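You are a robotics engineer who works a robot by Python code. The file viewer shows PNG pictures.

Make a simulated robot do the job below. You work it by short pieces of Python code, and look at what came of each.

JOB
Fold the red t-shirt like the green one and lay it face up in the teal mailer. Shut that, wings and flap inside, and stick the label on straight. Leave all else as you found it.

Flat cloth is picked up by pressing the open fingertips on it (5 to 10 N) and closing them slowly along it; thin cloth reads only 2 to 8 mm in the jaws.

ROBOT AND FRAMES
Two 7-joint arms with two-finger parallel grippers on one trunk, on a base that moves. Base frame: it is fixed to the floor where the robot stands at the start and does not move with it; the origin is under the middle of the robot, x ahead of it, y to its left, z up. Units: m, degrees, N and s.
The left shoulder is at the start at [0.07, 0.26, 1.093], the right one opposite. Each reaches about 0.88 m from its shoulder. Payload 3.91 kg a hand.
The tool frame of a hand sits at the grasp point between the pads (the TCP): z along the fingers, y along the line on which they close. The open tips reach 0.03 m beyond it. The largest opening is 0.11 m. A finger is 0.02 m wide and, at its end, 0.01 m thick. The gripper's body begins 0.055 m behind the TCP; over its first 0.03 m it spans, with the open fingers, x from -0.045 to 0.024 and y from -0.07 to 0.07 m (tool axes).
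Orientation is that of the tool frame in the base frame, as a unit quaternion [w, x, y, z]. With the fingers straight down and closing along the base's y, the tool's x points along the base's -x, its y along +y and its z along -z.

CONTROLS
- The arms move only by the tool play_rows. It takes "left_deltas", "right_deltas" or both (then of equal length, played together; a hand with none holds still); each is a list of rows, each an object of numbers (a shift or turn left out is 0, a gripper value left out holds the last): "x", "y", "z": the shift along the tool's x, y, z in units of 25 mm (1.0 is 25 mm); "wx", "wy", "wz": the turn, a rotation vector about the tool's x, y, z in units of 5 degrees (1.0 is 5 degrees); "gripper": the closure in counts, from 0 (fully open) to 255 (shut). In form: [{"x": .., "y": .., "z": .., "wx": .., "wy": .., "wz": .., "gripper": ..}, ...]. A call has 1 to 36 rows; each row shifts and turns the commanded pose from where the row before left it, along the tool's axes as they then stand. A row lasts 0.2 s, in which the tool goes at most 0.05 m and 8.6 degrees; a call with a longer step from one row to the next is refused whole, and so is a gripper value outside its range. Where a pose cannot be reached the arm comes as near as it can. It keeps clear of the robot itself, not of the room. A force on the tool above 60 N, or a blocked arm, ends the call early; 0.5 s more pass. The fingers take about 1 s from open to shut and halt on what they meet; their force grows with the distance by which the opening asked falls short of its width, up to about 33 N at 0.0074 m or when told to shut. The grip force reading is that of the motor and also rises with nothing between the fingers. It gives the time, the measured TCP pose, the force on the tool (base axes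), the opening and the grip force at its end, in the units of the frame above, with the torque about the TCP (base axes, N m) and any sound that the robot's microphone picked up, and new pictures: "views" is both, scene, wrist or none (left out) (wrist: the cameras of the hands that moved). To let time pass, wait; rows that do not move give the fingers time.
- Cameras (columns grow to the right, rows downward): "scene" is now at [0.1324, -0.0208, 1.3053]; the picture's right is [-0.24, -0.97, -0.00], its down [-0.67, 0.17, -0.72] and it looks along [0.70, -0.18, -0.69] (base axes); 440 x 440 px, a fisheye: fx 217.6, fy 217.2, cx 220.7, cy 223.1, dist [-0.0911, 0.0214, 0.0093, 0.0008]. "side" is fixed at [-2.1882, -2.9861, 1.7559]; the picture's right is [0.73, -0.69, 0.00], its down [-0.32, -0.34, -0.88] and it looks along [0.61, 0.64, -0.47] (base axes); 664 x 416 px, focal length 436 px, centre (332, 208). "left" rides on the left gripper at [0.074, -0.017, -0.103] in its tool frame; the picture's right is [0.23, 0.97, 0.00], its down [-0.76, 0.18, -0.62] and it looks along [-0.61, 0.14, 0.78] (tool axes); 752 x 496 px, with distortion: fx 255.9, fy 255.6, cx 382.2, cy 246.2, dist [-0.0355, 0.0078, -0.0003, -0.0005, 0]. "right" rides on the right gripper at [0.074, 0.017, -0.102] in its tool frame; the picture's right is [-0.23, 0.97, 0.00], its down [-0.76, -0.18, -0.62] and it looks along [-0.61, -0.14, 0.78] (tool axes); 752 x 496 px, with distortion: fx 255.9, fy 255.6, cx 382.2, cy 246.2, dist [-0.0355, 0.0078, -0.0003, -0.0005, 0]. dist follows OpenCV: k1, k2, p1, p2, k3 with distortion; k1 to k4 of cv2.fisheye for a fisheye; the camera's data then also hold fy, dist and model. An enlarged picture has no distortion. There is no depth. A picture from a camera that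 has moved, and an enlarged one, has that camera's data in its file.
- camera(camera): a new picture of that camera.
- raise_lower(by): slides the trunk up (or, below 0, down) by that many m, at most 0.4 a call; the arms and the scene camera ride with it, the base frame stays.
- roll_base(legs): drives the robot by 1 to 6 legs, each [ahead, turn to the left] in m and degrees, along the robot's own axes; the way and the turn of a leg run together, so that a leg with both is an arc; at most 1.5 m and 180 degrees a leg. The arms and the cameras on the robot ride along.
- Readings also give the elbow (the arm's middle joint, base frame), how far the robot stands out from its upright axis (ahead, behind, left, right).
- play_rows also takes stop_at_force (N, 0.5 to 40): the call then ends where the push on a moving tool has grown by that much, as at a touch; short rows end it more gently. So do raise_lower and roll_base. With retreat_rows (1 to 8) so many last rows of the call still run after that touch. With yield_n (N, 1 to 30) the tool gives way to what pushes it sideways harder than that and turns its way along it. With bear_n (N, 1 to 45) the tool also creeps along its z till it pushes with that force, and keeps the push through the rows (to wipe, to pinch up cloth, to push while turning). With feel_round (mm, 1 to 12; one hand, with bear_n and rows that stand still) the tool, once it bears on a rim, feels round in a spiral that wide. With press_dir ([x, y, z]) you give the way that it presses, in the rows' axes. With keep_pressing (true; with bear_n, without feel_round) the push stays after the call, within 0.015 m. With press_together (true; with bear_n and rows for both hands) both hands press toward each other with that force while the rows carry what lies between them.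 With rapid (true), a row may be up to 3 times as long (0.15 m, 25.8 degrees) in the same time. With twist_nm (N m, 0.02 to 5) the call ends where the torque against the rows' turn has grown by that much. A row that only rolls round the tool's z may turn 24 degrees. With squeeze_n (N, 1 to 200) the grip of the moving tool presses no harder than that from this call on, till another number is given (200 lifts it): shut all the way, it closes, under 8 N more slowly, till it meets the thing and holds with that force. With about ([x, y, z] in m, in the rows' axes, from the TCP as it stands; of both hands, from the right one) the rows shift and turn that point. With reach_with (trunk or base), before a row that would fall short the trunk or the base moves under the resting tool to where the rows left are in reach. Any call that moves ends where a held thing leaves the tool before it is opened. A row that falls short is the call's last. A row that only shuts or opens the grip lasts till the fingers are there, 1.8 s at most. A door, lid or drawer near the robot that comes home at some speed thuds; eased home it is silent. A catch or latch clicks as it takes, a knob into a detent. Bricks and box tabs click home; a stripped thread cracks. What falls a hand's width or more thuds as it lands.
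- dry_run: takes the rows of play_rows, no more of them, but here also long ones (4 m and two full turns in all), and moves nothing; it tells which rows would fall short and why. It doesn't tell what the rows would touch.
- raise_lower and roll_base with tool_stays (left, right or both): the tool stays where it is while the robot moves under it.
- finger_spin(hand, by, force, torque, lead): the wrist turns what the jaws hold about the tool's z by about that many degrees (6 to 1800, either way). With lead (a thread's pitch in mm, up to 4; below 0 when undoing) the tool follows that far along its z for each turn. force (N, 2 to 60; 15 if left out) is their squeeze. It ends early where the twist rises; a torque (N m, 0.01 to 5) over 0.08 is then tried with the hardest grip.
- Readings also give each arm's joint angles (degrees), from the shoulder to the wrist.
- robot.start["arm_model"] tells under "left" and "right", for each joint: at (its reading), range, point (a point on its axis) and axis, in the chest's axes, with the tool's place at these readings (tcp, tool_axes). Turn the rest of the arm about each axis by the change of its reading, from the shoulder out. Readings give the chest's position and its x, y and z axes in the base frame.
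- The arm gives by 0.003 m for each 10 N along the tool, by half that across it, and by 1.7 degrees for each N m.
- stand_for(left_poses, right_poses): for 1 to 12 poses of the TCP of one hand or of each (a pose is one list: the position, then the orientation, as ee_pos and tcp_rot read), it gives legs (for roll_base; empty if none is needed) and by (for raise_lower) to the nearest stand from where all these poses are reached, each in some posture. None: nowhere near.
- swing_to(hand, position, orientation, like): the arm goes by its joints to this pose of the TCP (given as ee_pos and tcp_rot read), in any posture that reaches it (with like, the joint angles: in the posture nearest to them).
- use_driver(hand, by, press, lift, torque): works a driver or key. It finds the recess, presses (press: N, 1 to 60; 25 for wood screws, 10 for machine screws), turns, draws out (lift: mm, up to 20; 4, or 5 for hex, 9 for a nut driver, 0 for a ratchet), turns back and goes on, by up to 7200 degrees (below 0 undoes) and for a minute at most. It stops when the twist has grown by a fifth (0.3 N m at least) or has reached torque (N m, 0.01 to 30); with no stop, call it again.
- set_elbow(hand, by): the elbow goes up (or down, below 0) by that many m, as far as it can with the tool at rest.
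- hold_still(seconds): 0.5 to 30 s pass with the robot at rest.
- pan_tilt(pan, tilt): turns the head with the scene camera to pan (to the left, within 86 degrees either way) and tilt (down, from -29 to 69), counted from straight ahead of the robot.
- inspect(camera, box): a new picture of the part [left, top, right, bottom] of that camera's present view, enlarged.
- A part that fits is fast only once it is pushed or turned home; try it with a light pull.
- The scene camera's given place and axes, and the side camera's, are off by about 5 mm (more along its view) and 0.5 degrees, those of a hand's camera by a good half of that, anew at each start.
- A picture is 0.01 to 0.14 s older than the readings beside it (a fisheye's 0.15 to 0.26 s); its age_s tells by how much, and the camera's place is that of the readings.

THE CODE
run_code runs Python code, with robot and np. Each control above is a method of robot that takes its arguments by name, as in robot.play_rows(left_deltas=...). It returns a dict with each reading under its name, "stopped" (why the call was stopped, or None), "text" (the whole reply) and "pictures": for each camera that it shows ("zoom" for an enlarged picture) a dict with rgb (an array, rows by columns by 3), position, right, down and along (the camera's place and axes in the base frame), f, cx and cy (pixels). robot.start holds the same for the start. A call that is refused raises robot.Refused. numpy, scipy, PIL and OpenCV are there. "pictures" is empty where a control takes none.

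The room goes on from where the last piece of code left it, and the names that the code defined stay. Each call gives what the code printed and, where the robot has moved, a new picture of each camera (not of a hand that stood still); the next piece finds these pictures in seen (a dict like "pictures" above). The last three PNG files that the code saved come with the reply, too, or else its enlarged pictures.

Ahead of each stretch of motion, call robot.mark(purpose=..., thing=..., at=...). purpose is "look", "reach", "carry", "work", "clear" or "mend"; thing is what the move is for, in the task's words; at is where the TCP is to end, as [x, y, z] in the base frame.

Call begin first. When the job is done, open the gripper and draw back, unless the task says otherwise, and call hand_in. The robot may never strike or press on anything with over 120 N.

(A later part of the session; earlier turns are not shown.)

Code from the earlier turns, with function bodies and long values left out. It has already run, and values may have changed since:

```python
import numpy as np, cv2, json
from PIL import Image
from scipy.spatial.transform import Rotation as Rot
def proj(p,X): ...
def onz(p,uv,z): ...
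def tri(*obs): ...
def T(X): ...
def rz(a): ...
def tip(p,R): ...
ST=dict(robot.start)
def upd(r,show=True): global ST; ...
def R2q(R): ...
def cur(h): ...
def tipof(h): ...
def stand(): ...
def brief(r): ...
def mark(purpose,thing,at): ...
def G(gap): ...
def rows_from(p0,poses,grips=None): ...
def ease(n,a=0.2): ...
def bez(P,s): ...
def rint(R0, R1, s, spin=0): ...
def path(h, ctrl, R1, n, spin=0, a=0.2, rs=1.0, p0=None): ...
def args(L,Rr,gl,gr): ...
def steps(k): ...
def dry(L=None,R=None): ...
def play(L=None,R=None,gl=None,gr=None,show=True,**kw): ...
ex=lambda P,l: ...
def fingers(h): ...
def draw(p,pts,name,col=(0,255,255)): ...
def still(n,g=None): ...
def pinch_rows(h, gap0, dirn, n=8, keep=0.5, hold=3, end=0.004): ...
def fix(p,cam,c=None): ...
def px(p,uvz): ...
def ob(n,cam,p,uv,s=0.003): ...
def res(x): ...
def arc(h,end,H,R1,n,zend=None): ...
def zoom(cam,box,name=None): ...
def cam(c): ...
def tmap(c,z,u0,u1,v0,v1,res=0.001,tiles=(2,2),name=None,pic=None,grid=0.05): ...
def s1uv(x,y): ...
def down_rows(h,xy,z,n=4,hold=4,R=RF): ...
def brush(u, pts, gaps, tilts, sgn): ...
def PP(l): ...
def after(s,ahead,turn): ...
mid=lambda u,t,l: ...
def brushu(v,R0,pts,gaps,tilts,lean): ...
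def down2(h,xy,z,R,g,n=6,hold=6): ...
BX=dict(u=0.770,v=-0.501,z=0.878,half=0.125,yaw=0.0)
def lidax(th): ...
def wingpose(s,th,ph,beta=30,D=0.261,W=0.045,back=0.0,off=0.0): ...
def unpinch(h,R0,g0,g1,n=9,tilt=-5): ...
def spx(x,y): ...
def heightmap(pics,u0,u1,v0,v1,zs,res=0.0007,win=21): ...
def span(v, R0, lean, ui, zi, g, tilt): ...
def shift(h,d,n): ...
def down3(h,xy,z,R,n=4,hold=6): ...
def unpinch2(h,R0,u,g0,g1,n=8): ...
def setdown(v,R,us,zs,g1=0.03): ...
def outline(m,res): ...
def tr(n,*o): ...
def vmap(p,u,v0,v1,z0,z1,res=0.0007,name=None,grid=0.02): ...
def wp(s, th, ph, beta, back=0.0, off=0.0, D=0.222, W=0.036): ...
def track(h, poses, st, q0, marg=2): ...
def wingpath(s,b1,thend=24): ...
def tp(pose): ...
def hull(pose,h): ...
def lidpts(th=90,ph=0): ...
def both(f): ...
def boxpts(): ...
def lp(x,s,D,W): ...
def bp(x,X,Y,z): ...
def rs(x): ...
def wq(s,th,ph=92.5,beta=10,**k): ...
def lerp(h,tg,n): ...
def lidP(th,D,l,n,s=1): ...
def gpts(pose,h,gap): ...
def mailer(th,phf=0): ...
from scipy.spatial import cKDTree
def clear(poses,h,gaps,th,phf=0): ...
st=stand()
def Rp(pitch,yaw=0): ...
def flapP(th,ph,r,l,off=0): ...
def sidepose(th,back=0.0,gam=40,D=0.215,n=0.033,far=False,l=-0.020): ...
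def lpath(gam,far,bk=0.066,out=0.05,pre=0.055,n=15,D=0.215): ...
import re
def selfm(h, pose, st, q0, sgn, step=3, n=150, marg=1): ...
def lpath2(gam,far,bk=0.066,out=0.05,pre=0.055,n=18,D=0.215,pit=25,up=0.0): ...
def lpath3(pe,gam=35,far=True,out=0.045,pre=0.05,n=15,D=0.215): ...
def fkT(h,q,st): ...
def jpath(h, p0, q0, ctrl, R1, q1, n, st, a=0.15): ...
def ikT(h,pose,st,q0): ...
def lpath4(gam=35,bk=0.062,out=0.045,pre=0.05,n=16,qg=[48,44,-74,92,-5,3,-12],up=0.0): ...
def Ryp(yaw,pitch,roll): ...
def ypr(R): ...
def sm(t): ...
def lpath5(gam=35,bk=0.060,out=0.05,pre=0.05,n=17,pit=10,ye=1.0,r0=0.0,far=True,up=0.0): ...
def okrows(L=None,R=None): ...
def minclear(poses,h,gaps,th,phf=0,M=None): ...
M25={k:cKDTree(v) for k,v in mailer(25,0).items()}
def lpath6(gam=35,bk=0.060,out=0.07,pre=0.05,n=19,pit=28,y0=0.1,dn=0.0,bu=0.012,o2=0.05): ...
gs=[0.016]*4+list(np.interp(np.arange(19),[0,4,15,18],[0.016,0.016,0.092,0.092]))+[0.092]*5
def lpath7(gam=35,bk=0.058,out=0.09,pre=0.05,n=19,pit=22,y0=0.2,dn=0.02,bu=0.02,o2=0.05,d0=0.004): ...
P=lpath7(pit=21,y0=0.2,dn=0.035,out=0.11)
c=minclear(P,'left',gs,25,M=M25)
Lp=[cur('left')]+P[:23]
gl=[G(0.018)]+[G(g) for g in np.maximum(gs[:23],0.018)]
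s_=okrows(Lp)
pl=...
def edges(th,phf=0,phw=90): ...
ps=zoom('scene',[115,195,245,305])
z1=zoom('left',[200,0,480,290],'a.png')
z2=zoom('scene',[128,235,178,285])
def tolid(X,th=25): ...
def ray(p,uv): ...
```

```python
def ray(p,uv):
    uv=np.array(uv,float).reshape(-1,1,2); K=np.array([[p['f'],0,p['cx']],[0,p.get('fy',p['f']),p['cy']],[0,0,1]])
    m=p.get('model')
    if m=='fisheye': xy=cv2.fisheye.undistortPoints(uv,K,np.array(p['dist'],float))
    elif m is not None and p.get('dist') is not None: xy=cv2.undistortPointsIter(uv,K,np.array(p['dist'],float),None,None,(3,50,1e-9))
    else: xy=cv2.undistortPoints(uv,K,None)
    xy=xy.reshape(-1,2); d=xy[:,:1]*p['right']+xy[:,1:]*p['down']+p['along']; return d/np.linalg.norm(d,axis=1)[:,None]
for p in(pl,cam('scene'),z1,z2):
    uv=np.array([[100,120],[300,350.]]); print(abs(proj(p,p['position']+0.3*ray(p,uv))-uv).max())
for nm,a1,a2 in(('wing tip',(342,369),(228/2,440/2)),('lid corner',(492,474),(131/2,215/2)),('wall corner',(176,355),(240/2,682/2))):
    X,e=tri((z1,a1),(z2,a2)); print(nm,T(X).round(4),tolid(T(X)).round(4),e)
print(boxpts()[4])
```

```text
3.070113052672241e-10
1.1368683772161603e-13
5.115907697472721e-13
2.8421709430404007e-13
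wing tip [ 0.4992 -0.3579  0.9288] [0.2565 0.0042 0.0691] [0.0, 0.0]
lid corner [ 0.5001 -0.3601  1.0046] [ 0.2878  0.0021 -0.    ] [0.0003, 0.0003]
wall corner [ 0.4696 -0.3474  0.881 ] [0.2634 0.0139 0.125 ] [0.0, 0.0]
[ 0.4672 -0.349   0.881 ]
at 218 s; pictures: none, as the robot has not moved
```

```python
PS=sidepose(25,0,35,far=True,n=0.0335,l=-0.018)
L=lerp('left',PS,5); print(okrows(L))
mark('reach','mailer lid',PS[0])
r=play(L=L+[PS],gl=[G(0.092)]*5+[255],squeeze_n=6,views='none')
r=upd(robot.hold_still(seconds=0.5))
pl=cam('left'); draw(pl,edges(25),'a.png',(255,0,0))
```

```text
OK
t 221.1 stopped: None | stand [-0.094 -0.497 -1.843  1.282]
  left tip [ 0.5516 -0.381   0.9433] z [ 0.5  -0.83 -0.24] x [ 0.76  0.55 -0.34] F [ 0.6 -0.2  0.1] gap 0.0702 gf 8.4 q [69, 43, -112, 87, 20, 10, 3]
  right tip [ 0.5371 -0.6151  0.9384] z [ 0.96 -0.04 -0.26] x [ 0.26 -0.04  0.96] F [0.2 0.7 0.2] gap 0.0027 gf 16.9 q [80, 6, -124, 98, -67, -89, 13]
t 221.6 stopped: None | stand [-0.094 -0.497 -1.843  1.282]
  left tip [ 0.5514 -0.3811  0.9432] z [ 0.5  -0.83 -0.24] x [ 0.76  0.55 -0.34] F [ 0.6 -0.3  0.1] gap 0.0702 gf 8.3 q [69, 43, -112, 87, 20, 10, 3]
  right tip [ 0.5371 -0.615   0.9385] z [ 0.96 -0.03 -0.26] x [ 0.26 -0.04  0.96] F [-0.1  0.6  0.2] gap 0.0027 gf 16.5 q [80, 6, -124, 98, -67, -89, 13]
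at 222 s; pictures: scene, left, side, a.png
```

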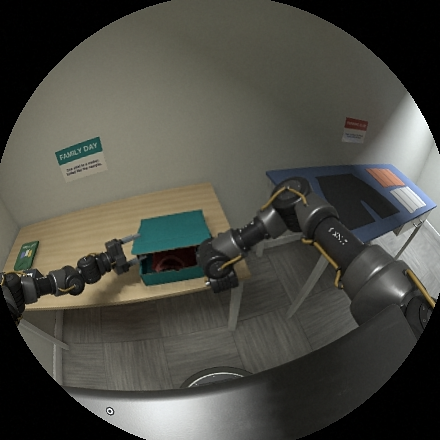

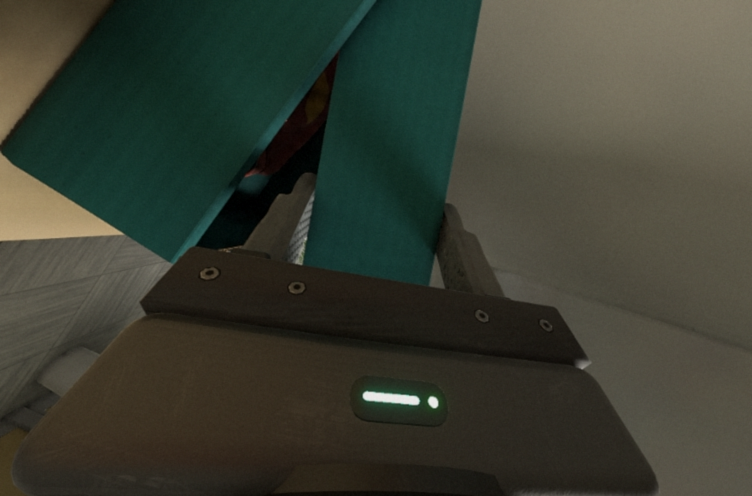

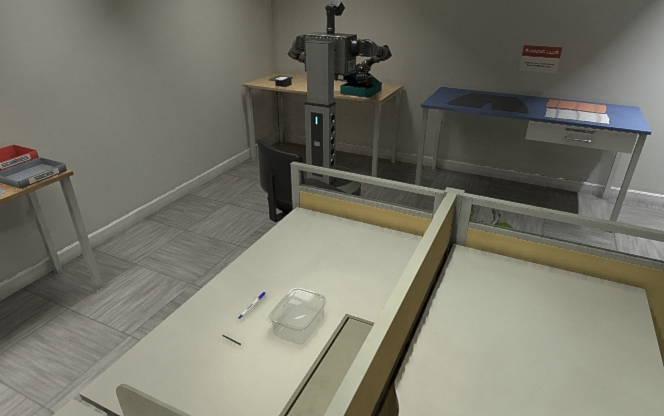

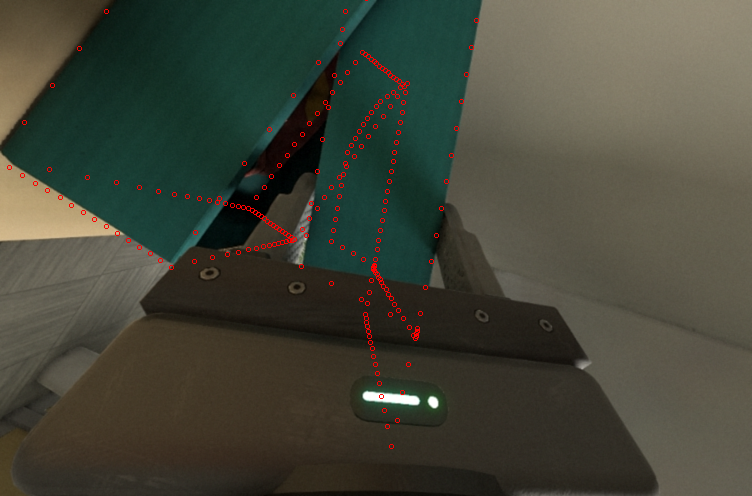

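```python
BX['u']+=0.0015; BX['v']+=0.0012
M25={k:cKDTree(v) for k,v in mailer(25,0).items()}
def fpose(th,ph,R,r=0.055,l=-0.02,extra=0.0):
    d,nin,e=lidax(th); f=np.radians(ph); nrm=-(np.cos(f)*nin-np.sin(f)*d)
    off=0.0095*abs(R[:,0]@nrm)+0.0095*abs(R[:,1]@nrm)+0.0014+extra
    return tip(flapP(th,ph,r,l,off),R)
RFp=Rp(48,14)
def rpath(bk=0.058,out=0.03,bu=0.04,n=17,pe_=0.7,ye=0.2,up=0.03):
    p0=cur('right'); z=p0[1][:,2]; dv=np.array([-z[0],-z[1],0]); dv=dv/np.linalg.norm(dv)*bk-[0,0,0.002]
    w=[(p0[0]+dv*s,p0[1]) for s in (0.12,0.38,0.68,0.92)]
    pe=(p0[0]+dv,p0[1]); PP=fpose(25,0,RFp,extra=0.008); E=tp(PP)
    s=ease(n,0.12); X=bez([tp(pe),tp(pe)+[-bu,-out,0.0],[tp(pe)[0]-bu-0.03,tp(pe)[1]-out-0.01,E[2]+up*0.5],E+[-0.005,-0.035,up+0.02],E],s); A=ypr(pe[1]); Bb=ypr(PP[1])
    m=[tip(x,Ryp(A[0]+(Bb[0]-A[0])*np.clip((t-ye)/(1-ye),0,1),A[1]+(Bb[1]-A[1])*min(1,t/pe_),A[2]+(Bb[2]-A[2])*t)) for x,t in zip(X,s)]
    return w+m
arc=[fpose(25,ph,RFp) for ph in np.linspace(0,122,15)]
grs=[0.018]*6+[0.009]+[0.0]*14
for bu in(0.03,0.05):
  for out in(0.02,0.04):
    for pe_ in(0.5,0.8):
        P=rpath(bu=bu,out=out,pe_=pe_); c=minclear(P,'right',grs,25,M=M25); print(bu,out,pe_,okrows(None,P+arc),steps(args(None,P,None,None))['right_deltas'][:2],(c*1000).round().astype(int))
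GL=cKDTree(np.vstack(list(gpts(cur('left'),'left',0.07).values())))
print([round(GL.query(np.vstack(list(gpts(p,'right',0).values())))[0].min(),3) for p in arc])
for p,ph in list(zip(arc,np.linspace(0,122,15)))[::2]: clear([p],'right',[0],25,ph)
```

```text
0.03 0.02 0.5 OK (np.float64(0.017), np.float64(4.4)) [ 3  3  3  9 18 25 33 35 22  9  2  0  1  7 15 21 24 24 20 13  9]
0.03 0.02 0.8 OK (np.float64(0.017), np.float64(3.0)) [ 3  3  3  9 18 26 34 38 26 14  3  0  1  7 15 21 24 24 20 13  9]
0.03 0.04 0.5 OK (np.float64(0.017), np.float64(4.4)) [ 3  3  3  9 17 23 31 36 24 11  1  1  1  9 16 22 24 24 20 13  9]
0.03 0.04 0.8 OK (np.float64(0.017), np.float64(3.0)) [ 3  3  3  9 17 23 32 40 28 16  3  2  1  8 16 21 24 24 20 13  9]
0.05 0.02 0.5 OK (np.float64(0.017), np.float64(4.4)) [ 3  3  3  9 19 29 40 44 32 22 11  1  3  7 14 20 23 23 20 13  9]
0.05 0.02 0.8 OK (np.float64(0.017), np.float64(3.0)) [ 3  3  3  9 19 29 40 47 36 25 12  2  3  5 13 20 23 23 20 13  9]
0.05 0.04 0.5 OK (np.float64(0.018), np.float64(4.4)) [ 3  3  3  9 19 27 38 46 33 23 10  1  3  8 15 21 23 23 20 13  9]
0.05 0.04 0.8 OK (np.float64(0.017), np.float64(3.0)) [ 3  3  3  9 19 27 39 48 38 25 11  2  2  6 14 20 23 23 20 13  9]
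[np.float64(0.162), np.float64(0.163), np.float64(0.162), np.float64(0.161), np.float64(0.159), np.float64(0.155), np.float64(0.15), np.float64(0.146), np.float64(0.142), np.float64(0.139), np.float64(0.135), np.float64(0.131), np.float64(0.127), np.float64(0.124), np.float64(0.122)]
0 [ 0.451 -0.506  1.038] 0 [(1, 'fing', 'flap'), (53, 'fing', 'lid'), (59, 'rail', 'flap')] zmin 1.032
0 [ 0.443 -0.506  1.021] 0 [(2, 'fing', 'flap'), (49, 'fing', 'lid'), (63, 'rail', 'flap')] zmin 1.015
0 [ 0.441 -0.506  1.003] 0 [(1, 'fing', 'flap'), (46, 'fing', 'lid'), (67, 'rail', 'flap')] zmin 0.996
0 [ 0.445 -0.506  0.984] 0 [(2, 'fing', 'flap'), (44, 'fing', 'lid'), (71, 'rail', 'flap')] zmin 0.978
0 [ 0.455 -0.507  0.969] 0 [(2, 'fing', 'flap'), (43, 'fing', 'lid'), (73, 'rail', 'flap')] zmin 0.962
0 [ 0.465 -0.507  0.96 ] 0 [(2, 'fing', 'flap'), (41, 'fing', 'lid'), (61, 'rail', 'flap')] zmin 0.953
0 [ 0.477 -0.507  0.953] 0 [(2, 'fing', 'flap'), (36, 'fing', 'lid'), (47, 'rail', 'flap')] zmin 0.946
0 [ 0.492 -0.508  0.949] 0 [(1, 'fing', 'flap'), (27, 'fing', 'lid'), (33, 'rail', 'flap')] zmin 0.942
at 222 s; pictures: scene, side
```

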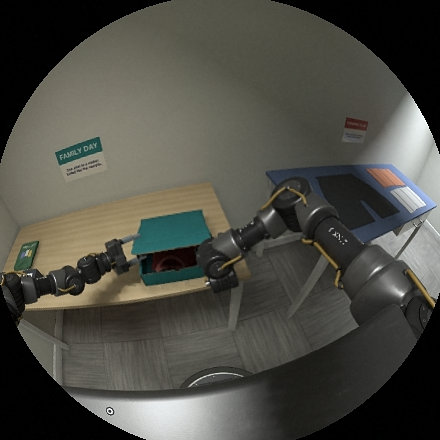

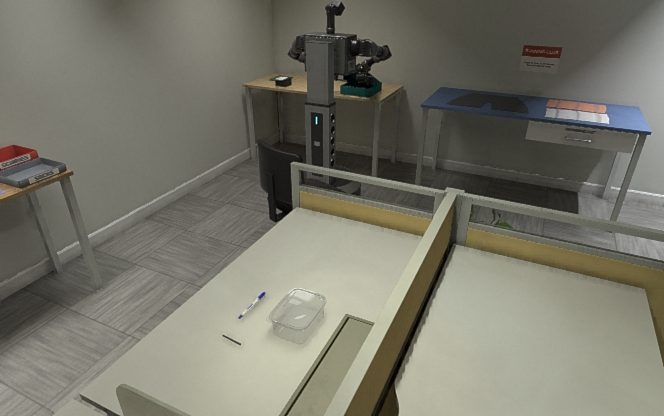

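```python
from scipy.interpolate import CubicSpline
def spl(W,s):
    W=np.array(W,float); t=np.r_[0,np.cumsum(np.linalg.norm(np.diff(W,axis=0),axis=1))]; cs=CubicSpline(t,W,bc_type='natural'); X=cs(np.linspace(0,t[-1],300))
    Ls=np.r_[0,np.cumsum(np.linalg.norm(np.diff(X,axis=0),axis=1))]; return np.array([np.interp(s,Ls/Ls[-1],X[:,k]) for k in range(3)]).T
p0=cur('right'); t0=tp(p0); PP=fpose(25,0,RFp,extra=0.008); E=tp(PP)
n=19; s=ease(n,0.12)
X=spl([t0,t0+[-0.025,0.001,-0.001],t0+[-0.05,0.002,0],[0.435,-0.612,0.972],[0.405,-0.595,1.02],[0.410,-0.56,1.06],[0.437,-0.52,1.066],E],s)
A=ypr(p0[1]); Bb=ypr(PP[1])
P=[tip(x,Ryp(A[0]+(Bb[0]-A[0])*sm((t-0.3)/0.7),A[1]+(Bb[1]-A[1])*sm((t-0.15)/0.7),A[2]+(Bb[2]-A[2])*sm((t-0.3)/0.7))) for x,t in zip(X,s)]
grs=[0.018]*7+[0.0]*12; c=minclear(P,'right',grs,25,M=M25); s_=okrows(None,[p0]+P+arc); print(s_,steps(args(None,P,None,None)),(c*1000).round().astype(int))
if s_=='OK' and c[6:-1].min()>0.010:
    mark('reach','mailer flap',PP[0])
    r=play(R=[p0]+P,gr=[G(0.018)]+[G(g) for g in grs],views='none')
    pr=cam('right'); draw(pr,edges(25),'a.png',(255,0,0))
```

```text
15j {'right_deltas': (np.float64(0.019), np.float64(4.4), 19)} [ 3  3  3 12 28 43 45 38 30 22 18 22 28 30 30 27 19 12  9]
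at 222 s; pictures: scene, side
```

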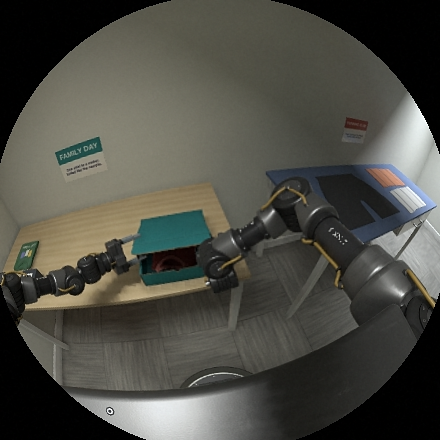

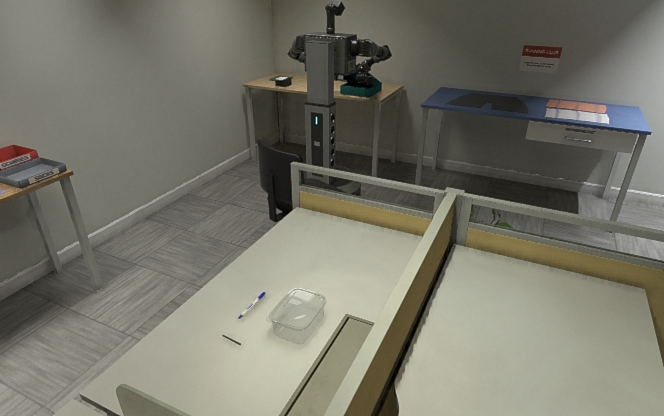

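```python
def rp2(yaw,l,y0=0.25,y1=0.6,pitch=48):
    R=Rp(pitch,yaw); PP=fpose(25,0,R,extra=0.008,l=l); E=tp(PP); dv=E[1]+0.506
    X=spl([t0,t0+[-0.025,0.001,-0.001],t0+[-0.05,0.002,0],[0.435,-0.612,0.972],[0.407,-0.598+dv*.3,1.02],[0.412,-0.565+dv*.7,1.06],[0.438,-0.522+dv,1.066],E],s); Bb=ypr(PP[1])
    P=[tip(x,Ryp(A[0]+(Bb[0]-A[0])*sm((t-y0)/y1),A[1]+(Bb[1]-A[1])*sm((t-0.15)/0.6),A[2]+(Bb[2]-A[2])*sm((t-0.3)/0.7))) for x,t in zip(X,s)]
    return P,[fpose(25,ph,R,l=l) for ph in np.linspace(0,122,15)],R
for yaw in(14,20,26):
    for l in(-0.02,-0.04):
        P,arc,R_=rp2(yaw,l); c=minclear(P,'right',grs,25,M=M25); print(yaw,l,okrows(None,[p0]+P+arc),(c*1000).round().astype(int))
```

```text
14 -0.02 15j [ 3  3  3 12 27 42 46 38 29 20 15 20 27 29 29 26 19 12  9]
14 -0.04 15j [ 3  3  3 10 25 39 47 40 31 22 15 18 25 28 28 26 19 12  9]
20 -0.02 OK [ 3  3  3 12 27 42 46 38 29 19 14 20 26 28 28 26 19 12  9]
20 -0.04 OK [ 3  3  3 10 25 39 47 40 31 22 15 17 25 28 28 26 18 12  9]
26 -0.02 14j [ 3  3  3 12 27 42 46 38 29 19 14 19 25 27 28 26 19 12  9]
26 -0.04 14j [ 3  3  3 10 25 39 47 40 31 22 14 17 24 27 27 26 18 12  9]
at 222 s; pictures: scene, side
```

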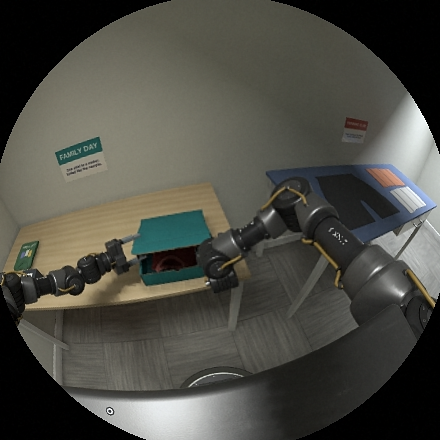

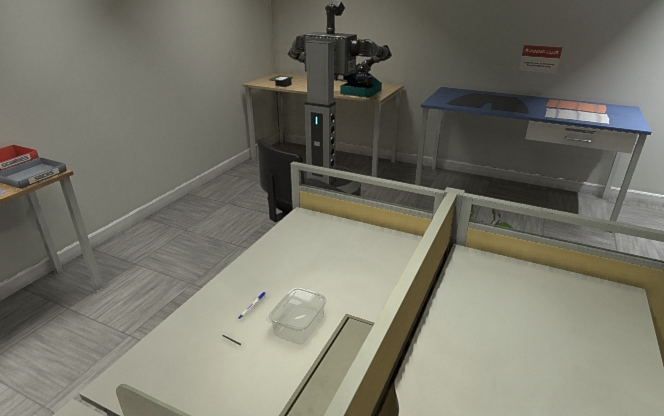

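```python
P,arc,R_=rp2(26,-0.03); print(robot.dry_run(**args(None,[p0]+P,None,None))['text'][:200])
for pitch in(48,54,60):
    print(pitch,[(yaw,okrows(None,[p0]+rp2(yaw,-0.03,pitch=pitch)[0]+rp2(yaw,-0.03,pitch=pitch)[1])) for yaw in(10,14,18,22,26)])
```

```text
right hand would fall short: row 14, 15, 16, 17 (row 14: joint 7 at its end (1 is at the shoulder); short by 0.008 m and 2.0 degrees; another posture of the arm reaches the last pose; with reach_with 
48 [(10, '15j'), (14, '15j'), (18, 'OK'), (22, '15j'), (26, '14j')]
54 [(10, '13j'), (14, '13j'), (18, '14j'), (22, '14j'), (26, '14j')]
60 [(10, '12j'), (14, '12j'), (18, '13j'), (22, '13j'), (26, '13j')]
at 222 s; pictures: scene, side
```

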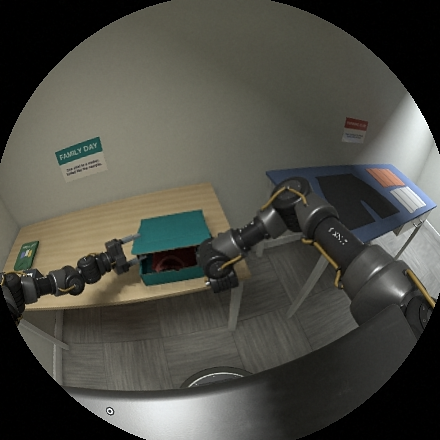

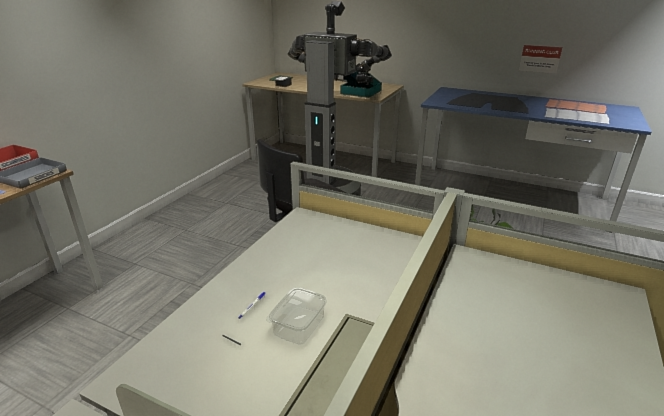

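```python
def j7probe(h,P):
    out=[]
    for sg in(-1,1):
        Q=P+[(P[-1][0],P[-1][1]@rz(sg*20*k)) for k in range(1,36-len(P)+1)]
        t=robot.dry_run(**(args(Q,None,None,None) if h=='left' else args(None,Q,None,None)))['text']; m=re.search(r'\(row (\d+): ([^;]*);',t)
        out.append('>' if not m else (int(m.group(1))-len(P))*20)
    return out
def rp3(yaw,l,y0,y1,p0_,p1_,pitch=46,yb=0):
    R=Rp(pitch,yaw); PP=fpose(25,0,R,extra=0.008,l=l); E=tp(PP); dv=E[1]+0.506
    X=spl([t0,t0+[-0.025,0.001,-0.001],t0+[-0.05,0.002,0],[0.435,-0.612,0.972],[0.407,-0.598+dv*.3,1.02],[0.412,-0.565+dv*.7,1.06],[0.438,-0.522+dv,1.066],E],s); Bb=ypr(PP[1])
    P=[tip(x,Ryp(A[0]+(Bb[0]-A[0])*sm((t-y0)/y1),A[1]+(Bb[1]-A[1])*sm((t-p0_)/p1_),A[2]+(Bb[2]-A[2])*sm((t-0.3)/0.7))) for x,t in zip(X,s)]
    return P,[fpose(25,ph,R,l=l) for ph in np.linspace(0,122,15)],R
for (y0,y1) in((0.1,0.4),(0.18,0.5),(0.3,0.6),(0.5,0.5)):
  for (a0,a1) in((0.0,0.4),(0.1,0.6),(0.3,0.7)):
    P,arc,R_=rp3(22,-0.03,y0,y1,a0,a1); c=minclear(P,'right',grs,25,M=M25); print(y0,y1,a0,a1,okrows(None,[p0]+P+arc),j7probe('right',P),round(c[4:-2].min()*1000))
```

```text
0.1 0.4 0.0 0.4 9b [-220, -220] 12
0.1 0.4 0.1 0.6 9j [-220, -220] 13
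0.1 0.4 0.3 0.7 13j [-140, -140] 15
0.18 0.5 0.0 0.4 12j [-160, -160] 13
0.18 0.5 0.1 0.6 14j [-120, -120] 13
0.18 0.5 0.3 0.7 8b [-240, -240] 15
0.3 0.6 0.0 0.4 OK [20, 140] 14
0.3 0.6 0.1 0.6 OK [20, 140] 14
0.3 0.6 0.3 0.7 OK [20, 140] 16
0.5 0.5 0.0 0.4 14j [-120, -120] 16
0.5 0.5 0.1 0.6 OK [20, 140] 16
0.5 0.5 0.3 0.7 OK [20, 140] 18
at 222 s; pictures: scene, side
```

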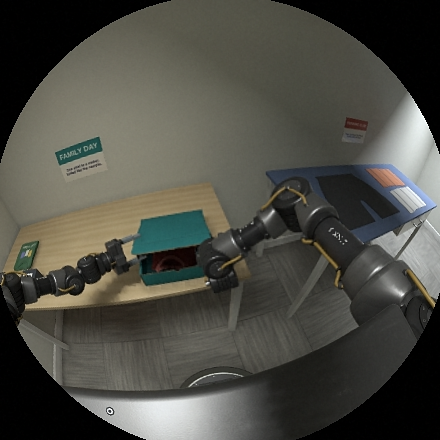

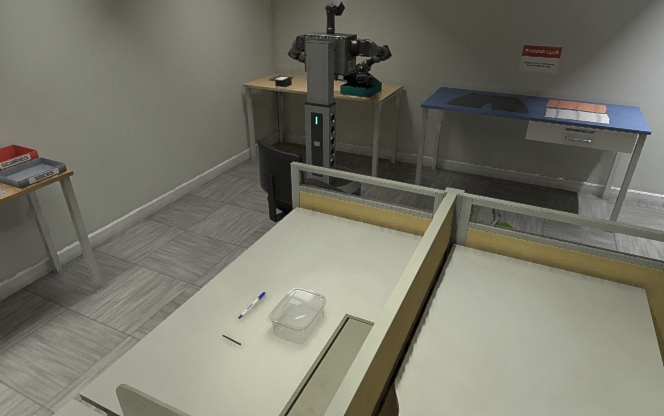

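```python
from scipy.optimize import least_squares
def natural(h,X,ts,q0,q1,st,R0,R1):
    q0=np.array(q0,float); q1=np.array(q1,float); out=[]; Q=[]; q=q0.copy()
    E0=Rot.from_matrix(R0@fkT(h,q0,st)[0][1].T).as_rotvec(); E1=Rot.from_matrix(R1@fkT(h,q1,st)[0][1].T).as_rotvec()
    for x,t in zip(X,ts):
        qt=q0+(q1-q0)*t
        f=lambda q:np.r_[(tp(fkT(h,q,st)[0])-x)*20000,(q-qt)*np.array([1,1,2,1,3,2,3])]
        q=least_squares(f,q).x; Q.append(q); out.append(tip(x,Rot.from_rotvec(E0*(1-t)+E1*t).as_matrix()@fkT(h,q,st)[0][1]))
    return out,np.array(Q)
R_=Rp(48,24); l=-0.03; PP=fpose(25,0,R_,extra=0.008,l=l); E=tp(PP); dv=E[1]+0.506
arc=[fpose(25,ph,R_,l=l) for ph in np.linspace(0,122,15)]
X=spl([t0,t0+[-0.025,0.001,-0.003],t0+[-0.05,0.002,-0.004],[0.435,-0.612,0.968],[0.407,-0.598+dv*.3,1.02],[0.412,-0.565+dv*.7,1.06],[0.438,-0.522+dv,1.066],E],s)
q1=ikT('right',PP,st,[101,13,-109,121,-61,-43,-13]); print(q1.round(0))
for pw in(1.0,0.7):
    P,Q=natural('right',X,s**pw,ST['right_joint angles'],q1,st,p0[1],R_); P[-1]=PP
    c=minclear(P,'right',grs,25,M=M25); print(pw,okrows(None,[p0]+P+arc),j7probe('right',P),(c*1000).round().astype(int))
    for p,q in list(zip(P,Q))[::2]: print('  ',ypr(p[1]).round(0),q.round(0))
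```

```text
[ 103.   10. -107.  118.  -63.  -37.  -12.]
1.0 OK [180, 200] [ 3  4  4  8 23 37 43 36 31 21 13 17 24 26 27 26 18 12  9]
   [-1. 17.  2.] [  81.    7. -124.   99.  -67.  -88.   12.]
   [ 3. 24.  2.] [  83.   10. -122.  108.  -67.  -82.   10.]
   [ 8. 32.  3.] [  86.   14. -121.  118.  -67.  -76.    7.]
   [14. 36.  3.] [  90.   17. -119.  126.  -66.  -70.    4.]
   [19. 40.  3.] [  95.   19. -117.  133.  -66.  -63.    1.]
   [23. 41.  2.] [ 101.   20. -115.  136.  -65.  -57.   -2.]
   [26. 41. -0.] [ 105.   18. -113.  136.  -65.  -51.   -5.]
   [26. 42. -2.] [ 107.   15. -110.  132.  -64.  -45.   -7.]
   [25. 45. -1.] [ 105.   12. -108.  123.  -63.  -40.  -10.]
   [24. 48. -0.] [ 103.   10. -107.  118.  -63.  -37.  -12.]
0.7 OK [180, 200] [ 5  5  4  7 22 32 38 34 30 21 13 17 24 26 27 26 18 12  9]
   [-1. 19.  2.] [  82.    7. -123.  100.  -67.  -85.   11.]
   [ 3. 29.  1.] [  84.   11. -121.  109.  -66.  -76.    7.]
   [ 8. 36.  2.] [  88.   14. -119.  118.  -66.  -69.    4.]
   [14. 41.  2.] [  92.   17. -117.  125.  -66.  -63.    1.]
   [19. 44.  2.] [  97.   19. -116.  132.  -65.  -57.   -2.]
   [23. 44.  1.] [ 102.   20. -114.  135.  -65.  -52.   -4.]
   [26. 44. -1.] [ 106.   19. -112.  135.  -64.  -47.   -6.]
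   [26. 44. -2.] [ 107.   15. -109.  131.  -64.  -43.   -9.]
   [25. 46. -1.] [ 105.   12. -108.  123.  -63.  -39.  -11.]
   [24. 48. -0.] [ 103.   10. -107.  118.  -63.  -37.  -12.]
at 222 s; pictures: scene, side
```

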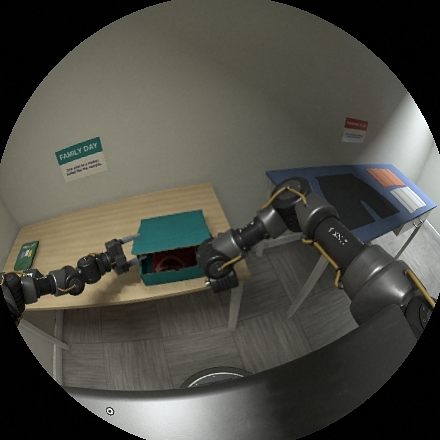

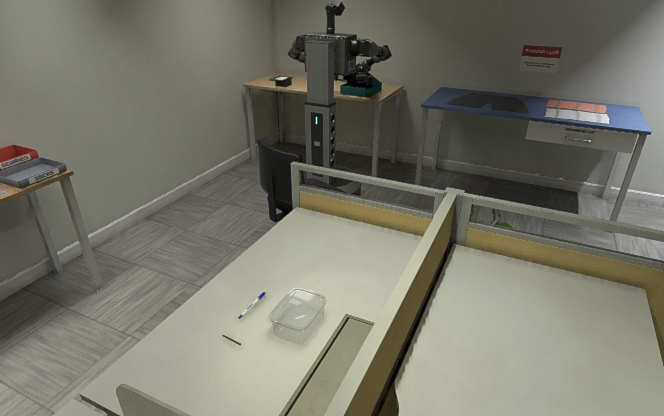

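```python
P,Q=natural('right',X,s,ST['right_joint angles'],q1,st,p0[1],R_); P[-1]=PP; RFp=R_; LF=l
clear(P[:7],'right',grs[:7],25,0)
s_=okrows(None,[p0]+P+arc); print(s_,steps(args(None,P,None,None)))
if s_=='OK':
    mark('reach','mailer flap',PP[0])
    r=play(R=[p0]+P,gr=[G(0.018)]+[G(g) for g in grs],views='none')
    pr=cam('right'); draw(pr,edges(25),'a.png',(255,0,0))
```

```text
0 [ 0.531 -0.615  0.938] 0.018 [(3, 'cam', 'flap'), (4, 'fing', 'wing'), (27, 'house', 'flap')] zmin 0.909
1 [ 0.517 -0.614  0.936] 0.018 [(4, 'fing', 'wing'), (6, 'cam', 'flap'), (28, 'house', 'flap')] zmin 0.915
2 [ 0.499 -0.613  0.934] 0.018 [(4, 'fing', 'wing'), (9, 'cam', 'flap'), (31, 'house', 'flap')] zmin 0.922
3 [ 0.481 -0.613  0.936] 0.018 [(8, 'fing', 'wing'), (19, 'cam', 'flap'), (33, 'house', 'flap')] zmin 0.926
4 [ 0.465 -0.613  0.942] 0.018 [(23, 'fing', 'wing'), (33, 'cam', 'flap'), (37, 'rail', 'flap')] zmin 0.933
5 [ 0.451 -0.613  0.952] 0.018 [(37, 'fing', 'wing'), (38, 'rail', 'flap'), (47, 'fing', 'flap')] zmin 0.943
6 [ 0.438 -0.612  0.964] 0.018 [(43, 'fing', 'flap'), (45, 'rail', 'flap'), (49, 'fing', 'wing')] zmin 0.956
OK {'right_deltas': (np.float64(0.018), np.float64(4.7), 19)}
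t 226.6 stopped: None | stand [-0.094 -0.497 -1.849  1.283]
  left tip [ 0.5515 -0.3808  0.9436] z [ 0.5  -0.83 -0.24] x [ 0.76  0.55 -0.34] F [ 0.2 -0.5 -0.1] gap 0.0702 gf 7.4 q [69, 43, -112, 87, 20, 10, 4]
  right tip [ 0.4552 -0.5173  1.0472] z [ 0.61  0.28 -0.74] x [0.68 0.3  0.67] F [0.  0.6 0.2] gap 0.0 gf 25.7 q [106, 10, -112, 118, -58, -36, -11]
at 227 s; pictures: scene, right, side, a.png
```

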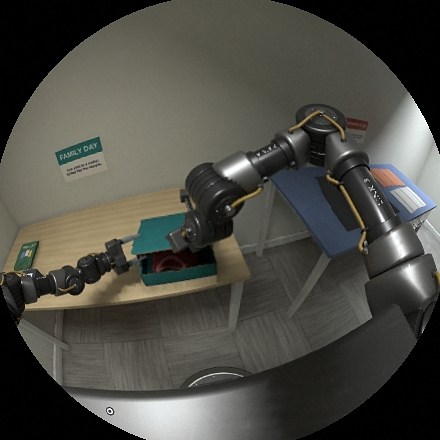

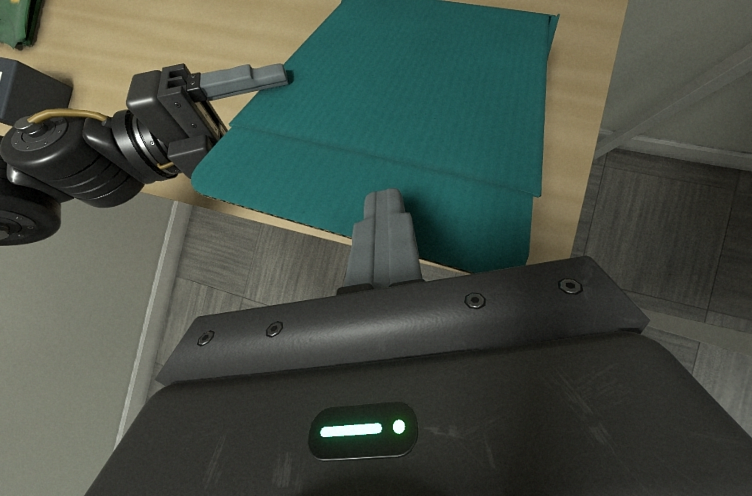

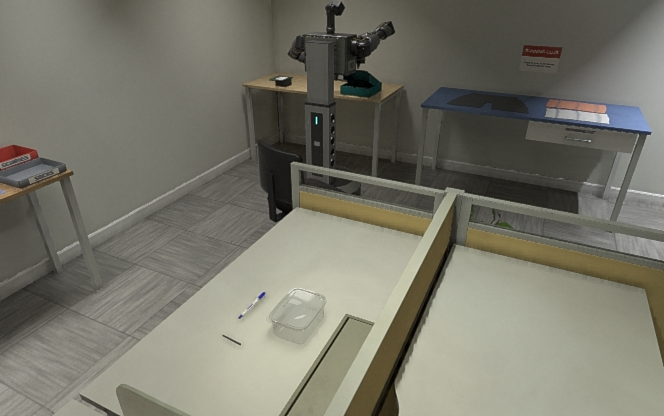

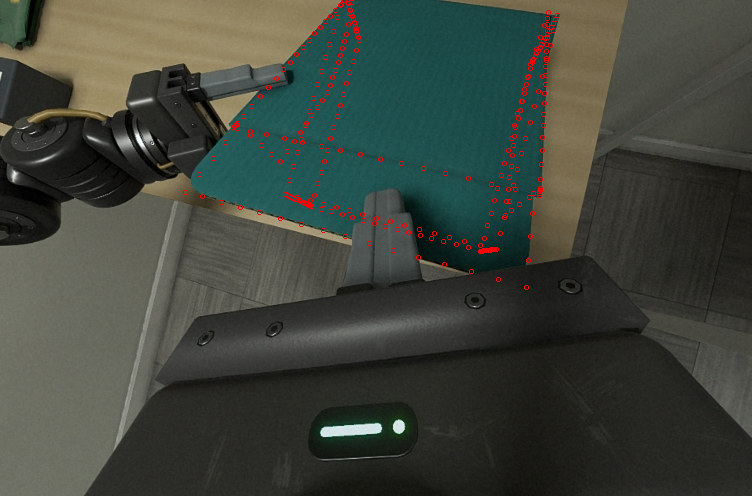

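```python
arc=[fpose(25,ph,RFp,l=LF) for ph in np.linspace(0,118,16)]
mark('work','mailer flap',arc[-1][0])
r=play(R=arc,stop_at_force=7,views='none')
pr=cam('right'); pl=cam('left'); draw(pr,edges(25,118),'a.png',(255,0,0)); draw(pl,edges(25,118),'b.png',(255,0,0))
z=zoom('side',[330,55,395,105],'c.png')
```

```text
t 229.9 stopped: stopped in row 9 (right hand): the force on the tool changed by as much as was asked; the commanded pose now lies on the row's line, as far along as the tool got | stand [-0.094 -0.496 -1.843  1.282]
  left tip [ 0.5514 -0.3808  0.9428] z [ 0.5  -0.83 -0.24] x [ 0.76  0.56 -0.33] F [-0.2  0.3  0. ] gap 0.0711 gf 8.3 q [68, 43, -112, 87, 21, 10, 2]
  right tip [ 0.4414 -0.5155  0.9921] z [ 0.62  0.28 -0.74] x [0.67 0.3  0.68] F [ 0.9 -0.   4. ] gap 0.0 gf 26.0 q [100, 8, -116, 118, -56, -44, -11]
at 230 s; pictures: scene, right, side, a.png, b.png, c.png
```

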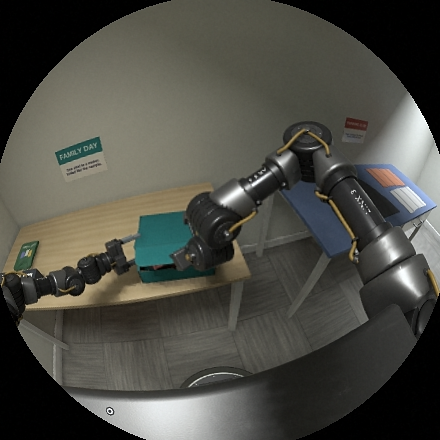

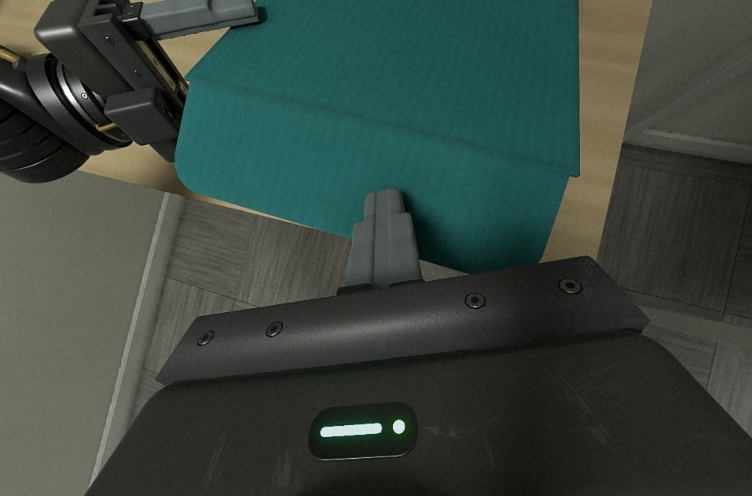

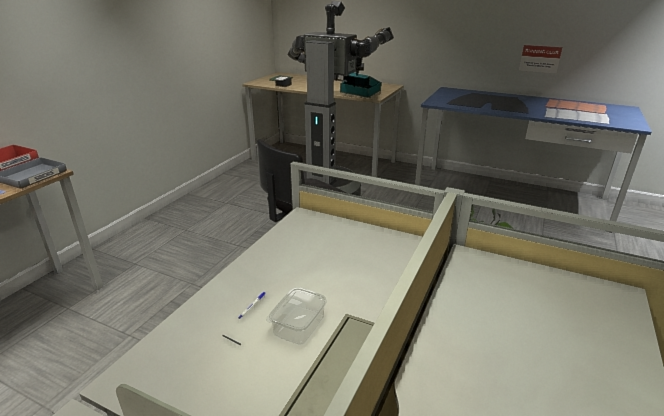

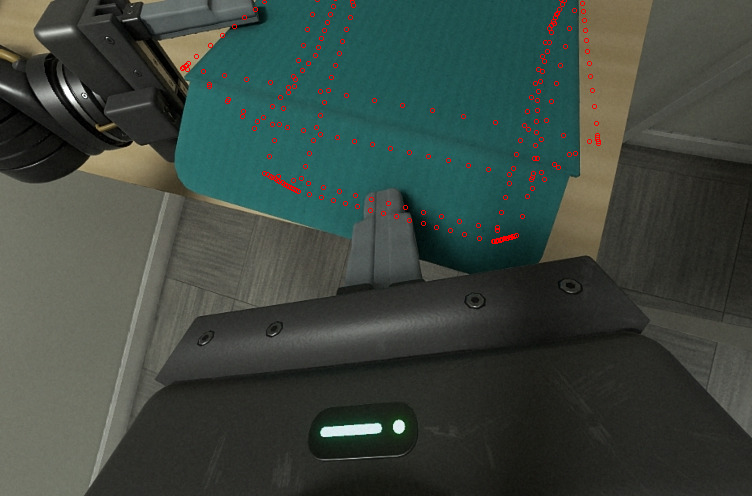

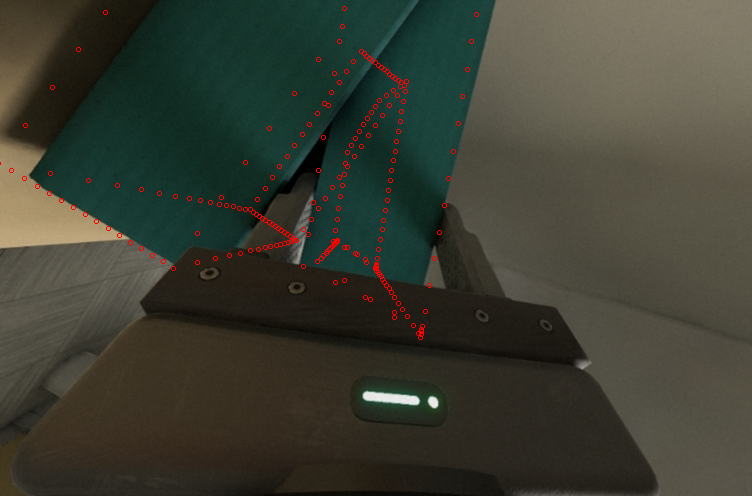

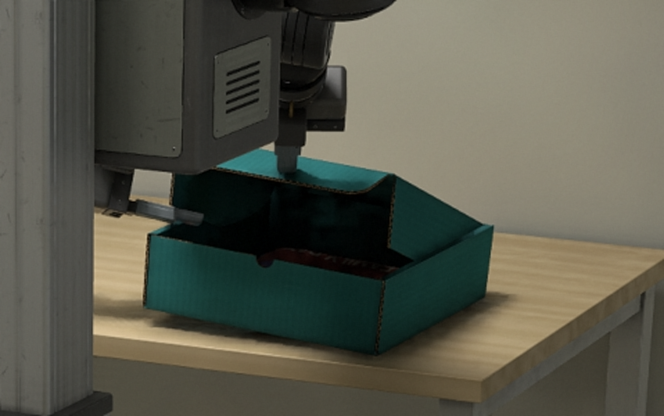

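```python
print(r['text'][:1500])
ps=zoom('scene',[120,200,230,300]); Image.fromarray(np.clip(ps['rgb']*1.5,0,255).astype(np.uint8)).resize((880,880),Image.LANCZOS).save('b.png')
Image.fromarray(pl['rgb']).save('a.png'); zs=z
Image.fromarray(np.clip(zs['rgb']*1.8,0,255).astype(np.uint8)).resize((1328,832),Image.LANCZOS).save('c.png')
```

```text
clock: 229.9
left_ee_pos: [0.6289, -0.1368, 0.9499]
left_tcp_rot: [0.592, 0.636, 0.463, 0.175]
left_ft_force: [-0.3, 0.2, 0.0]
left_ft_torque: [0.09, -0.08, -0.11]
left_finger_gap: 0.0711
left_finger_force: 8.3
left_joint angles: [68.4, 43.0, -111.9, 87.2, 20.6, 10.1, 2.4]
left_elbow: [0.2491, 0.085, 1.162]
right_ee_pos: [0.5842, -0.3344, 1.0142]
right_tcp_rot: [-0.14, 0.86, 0.358, 0.335]
right_ft_force: [0.9, 0.3, 4.0]
right_ft_torque: [0.02, -0.1, -0.06]
right_finger_gap: 0.0
right_finger_force: 26.0
right_joint angles: [100.1, 7.5, -115.8, 118.0, -56.2, -44.3, -11.2]
right_elbow: [0.607, -0.614, 1.335]
right joints allow a turn about the tool's z of: [190.0, -170.0]
trunk travel left (down, up): [-0.792, 0.148]
robot x, y, heading: [0.0896, -0.494, 19.7]
stands out: [0.67, 0.28, 0.58, 0.36]
chest position: [0.0928, -0.4967, 1.2818]
chest axes: [[0.9429, 0.3331, -0.0001], [-0.3331, 0.9429, -0.0004], [-0.0001, 0.0004, 1.0]]
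head pan, tilt: [-14.1, 44.0]
stopped in row 9 (right hand): the force on the tool changed by as much as was asked; the commanded pose now lies on the row's line, as far along as the tool got
at 230 s; pictures: b.png, a.png, c.png
```

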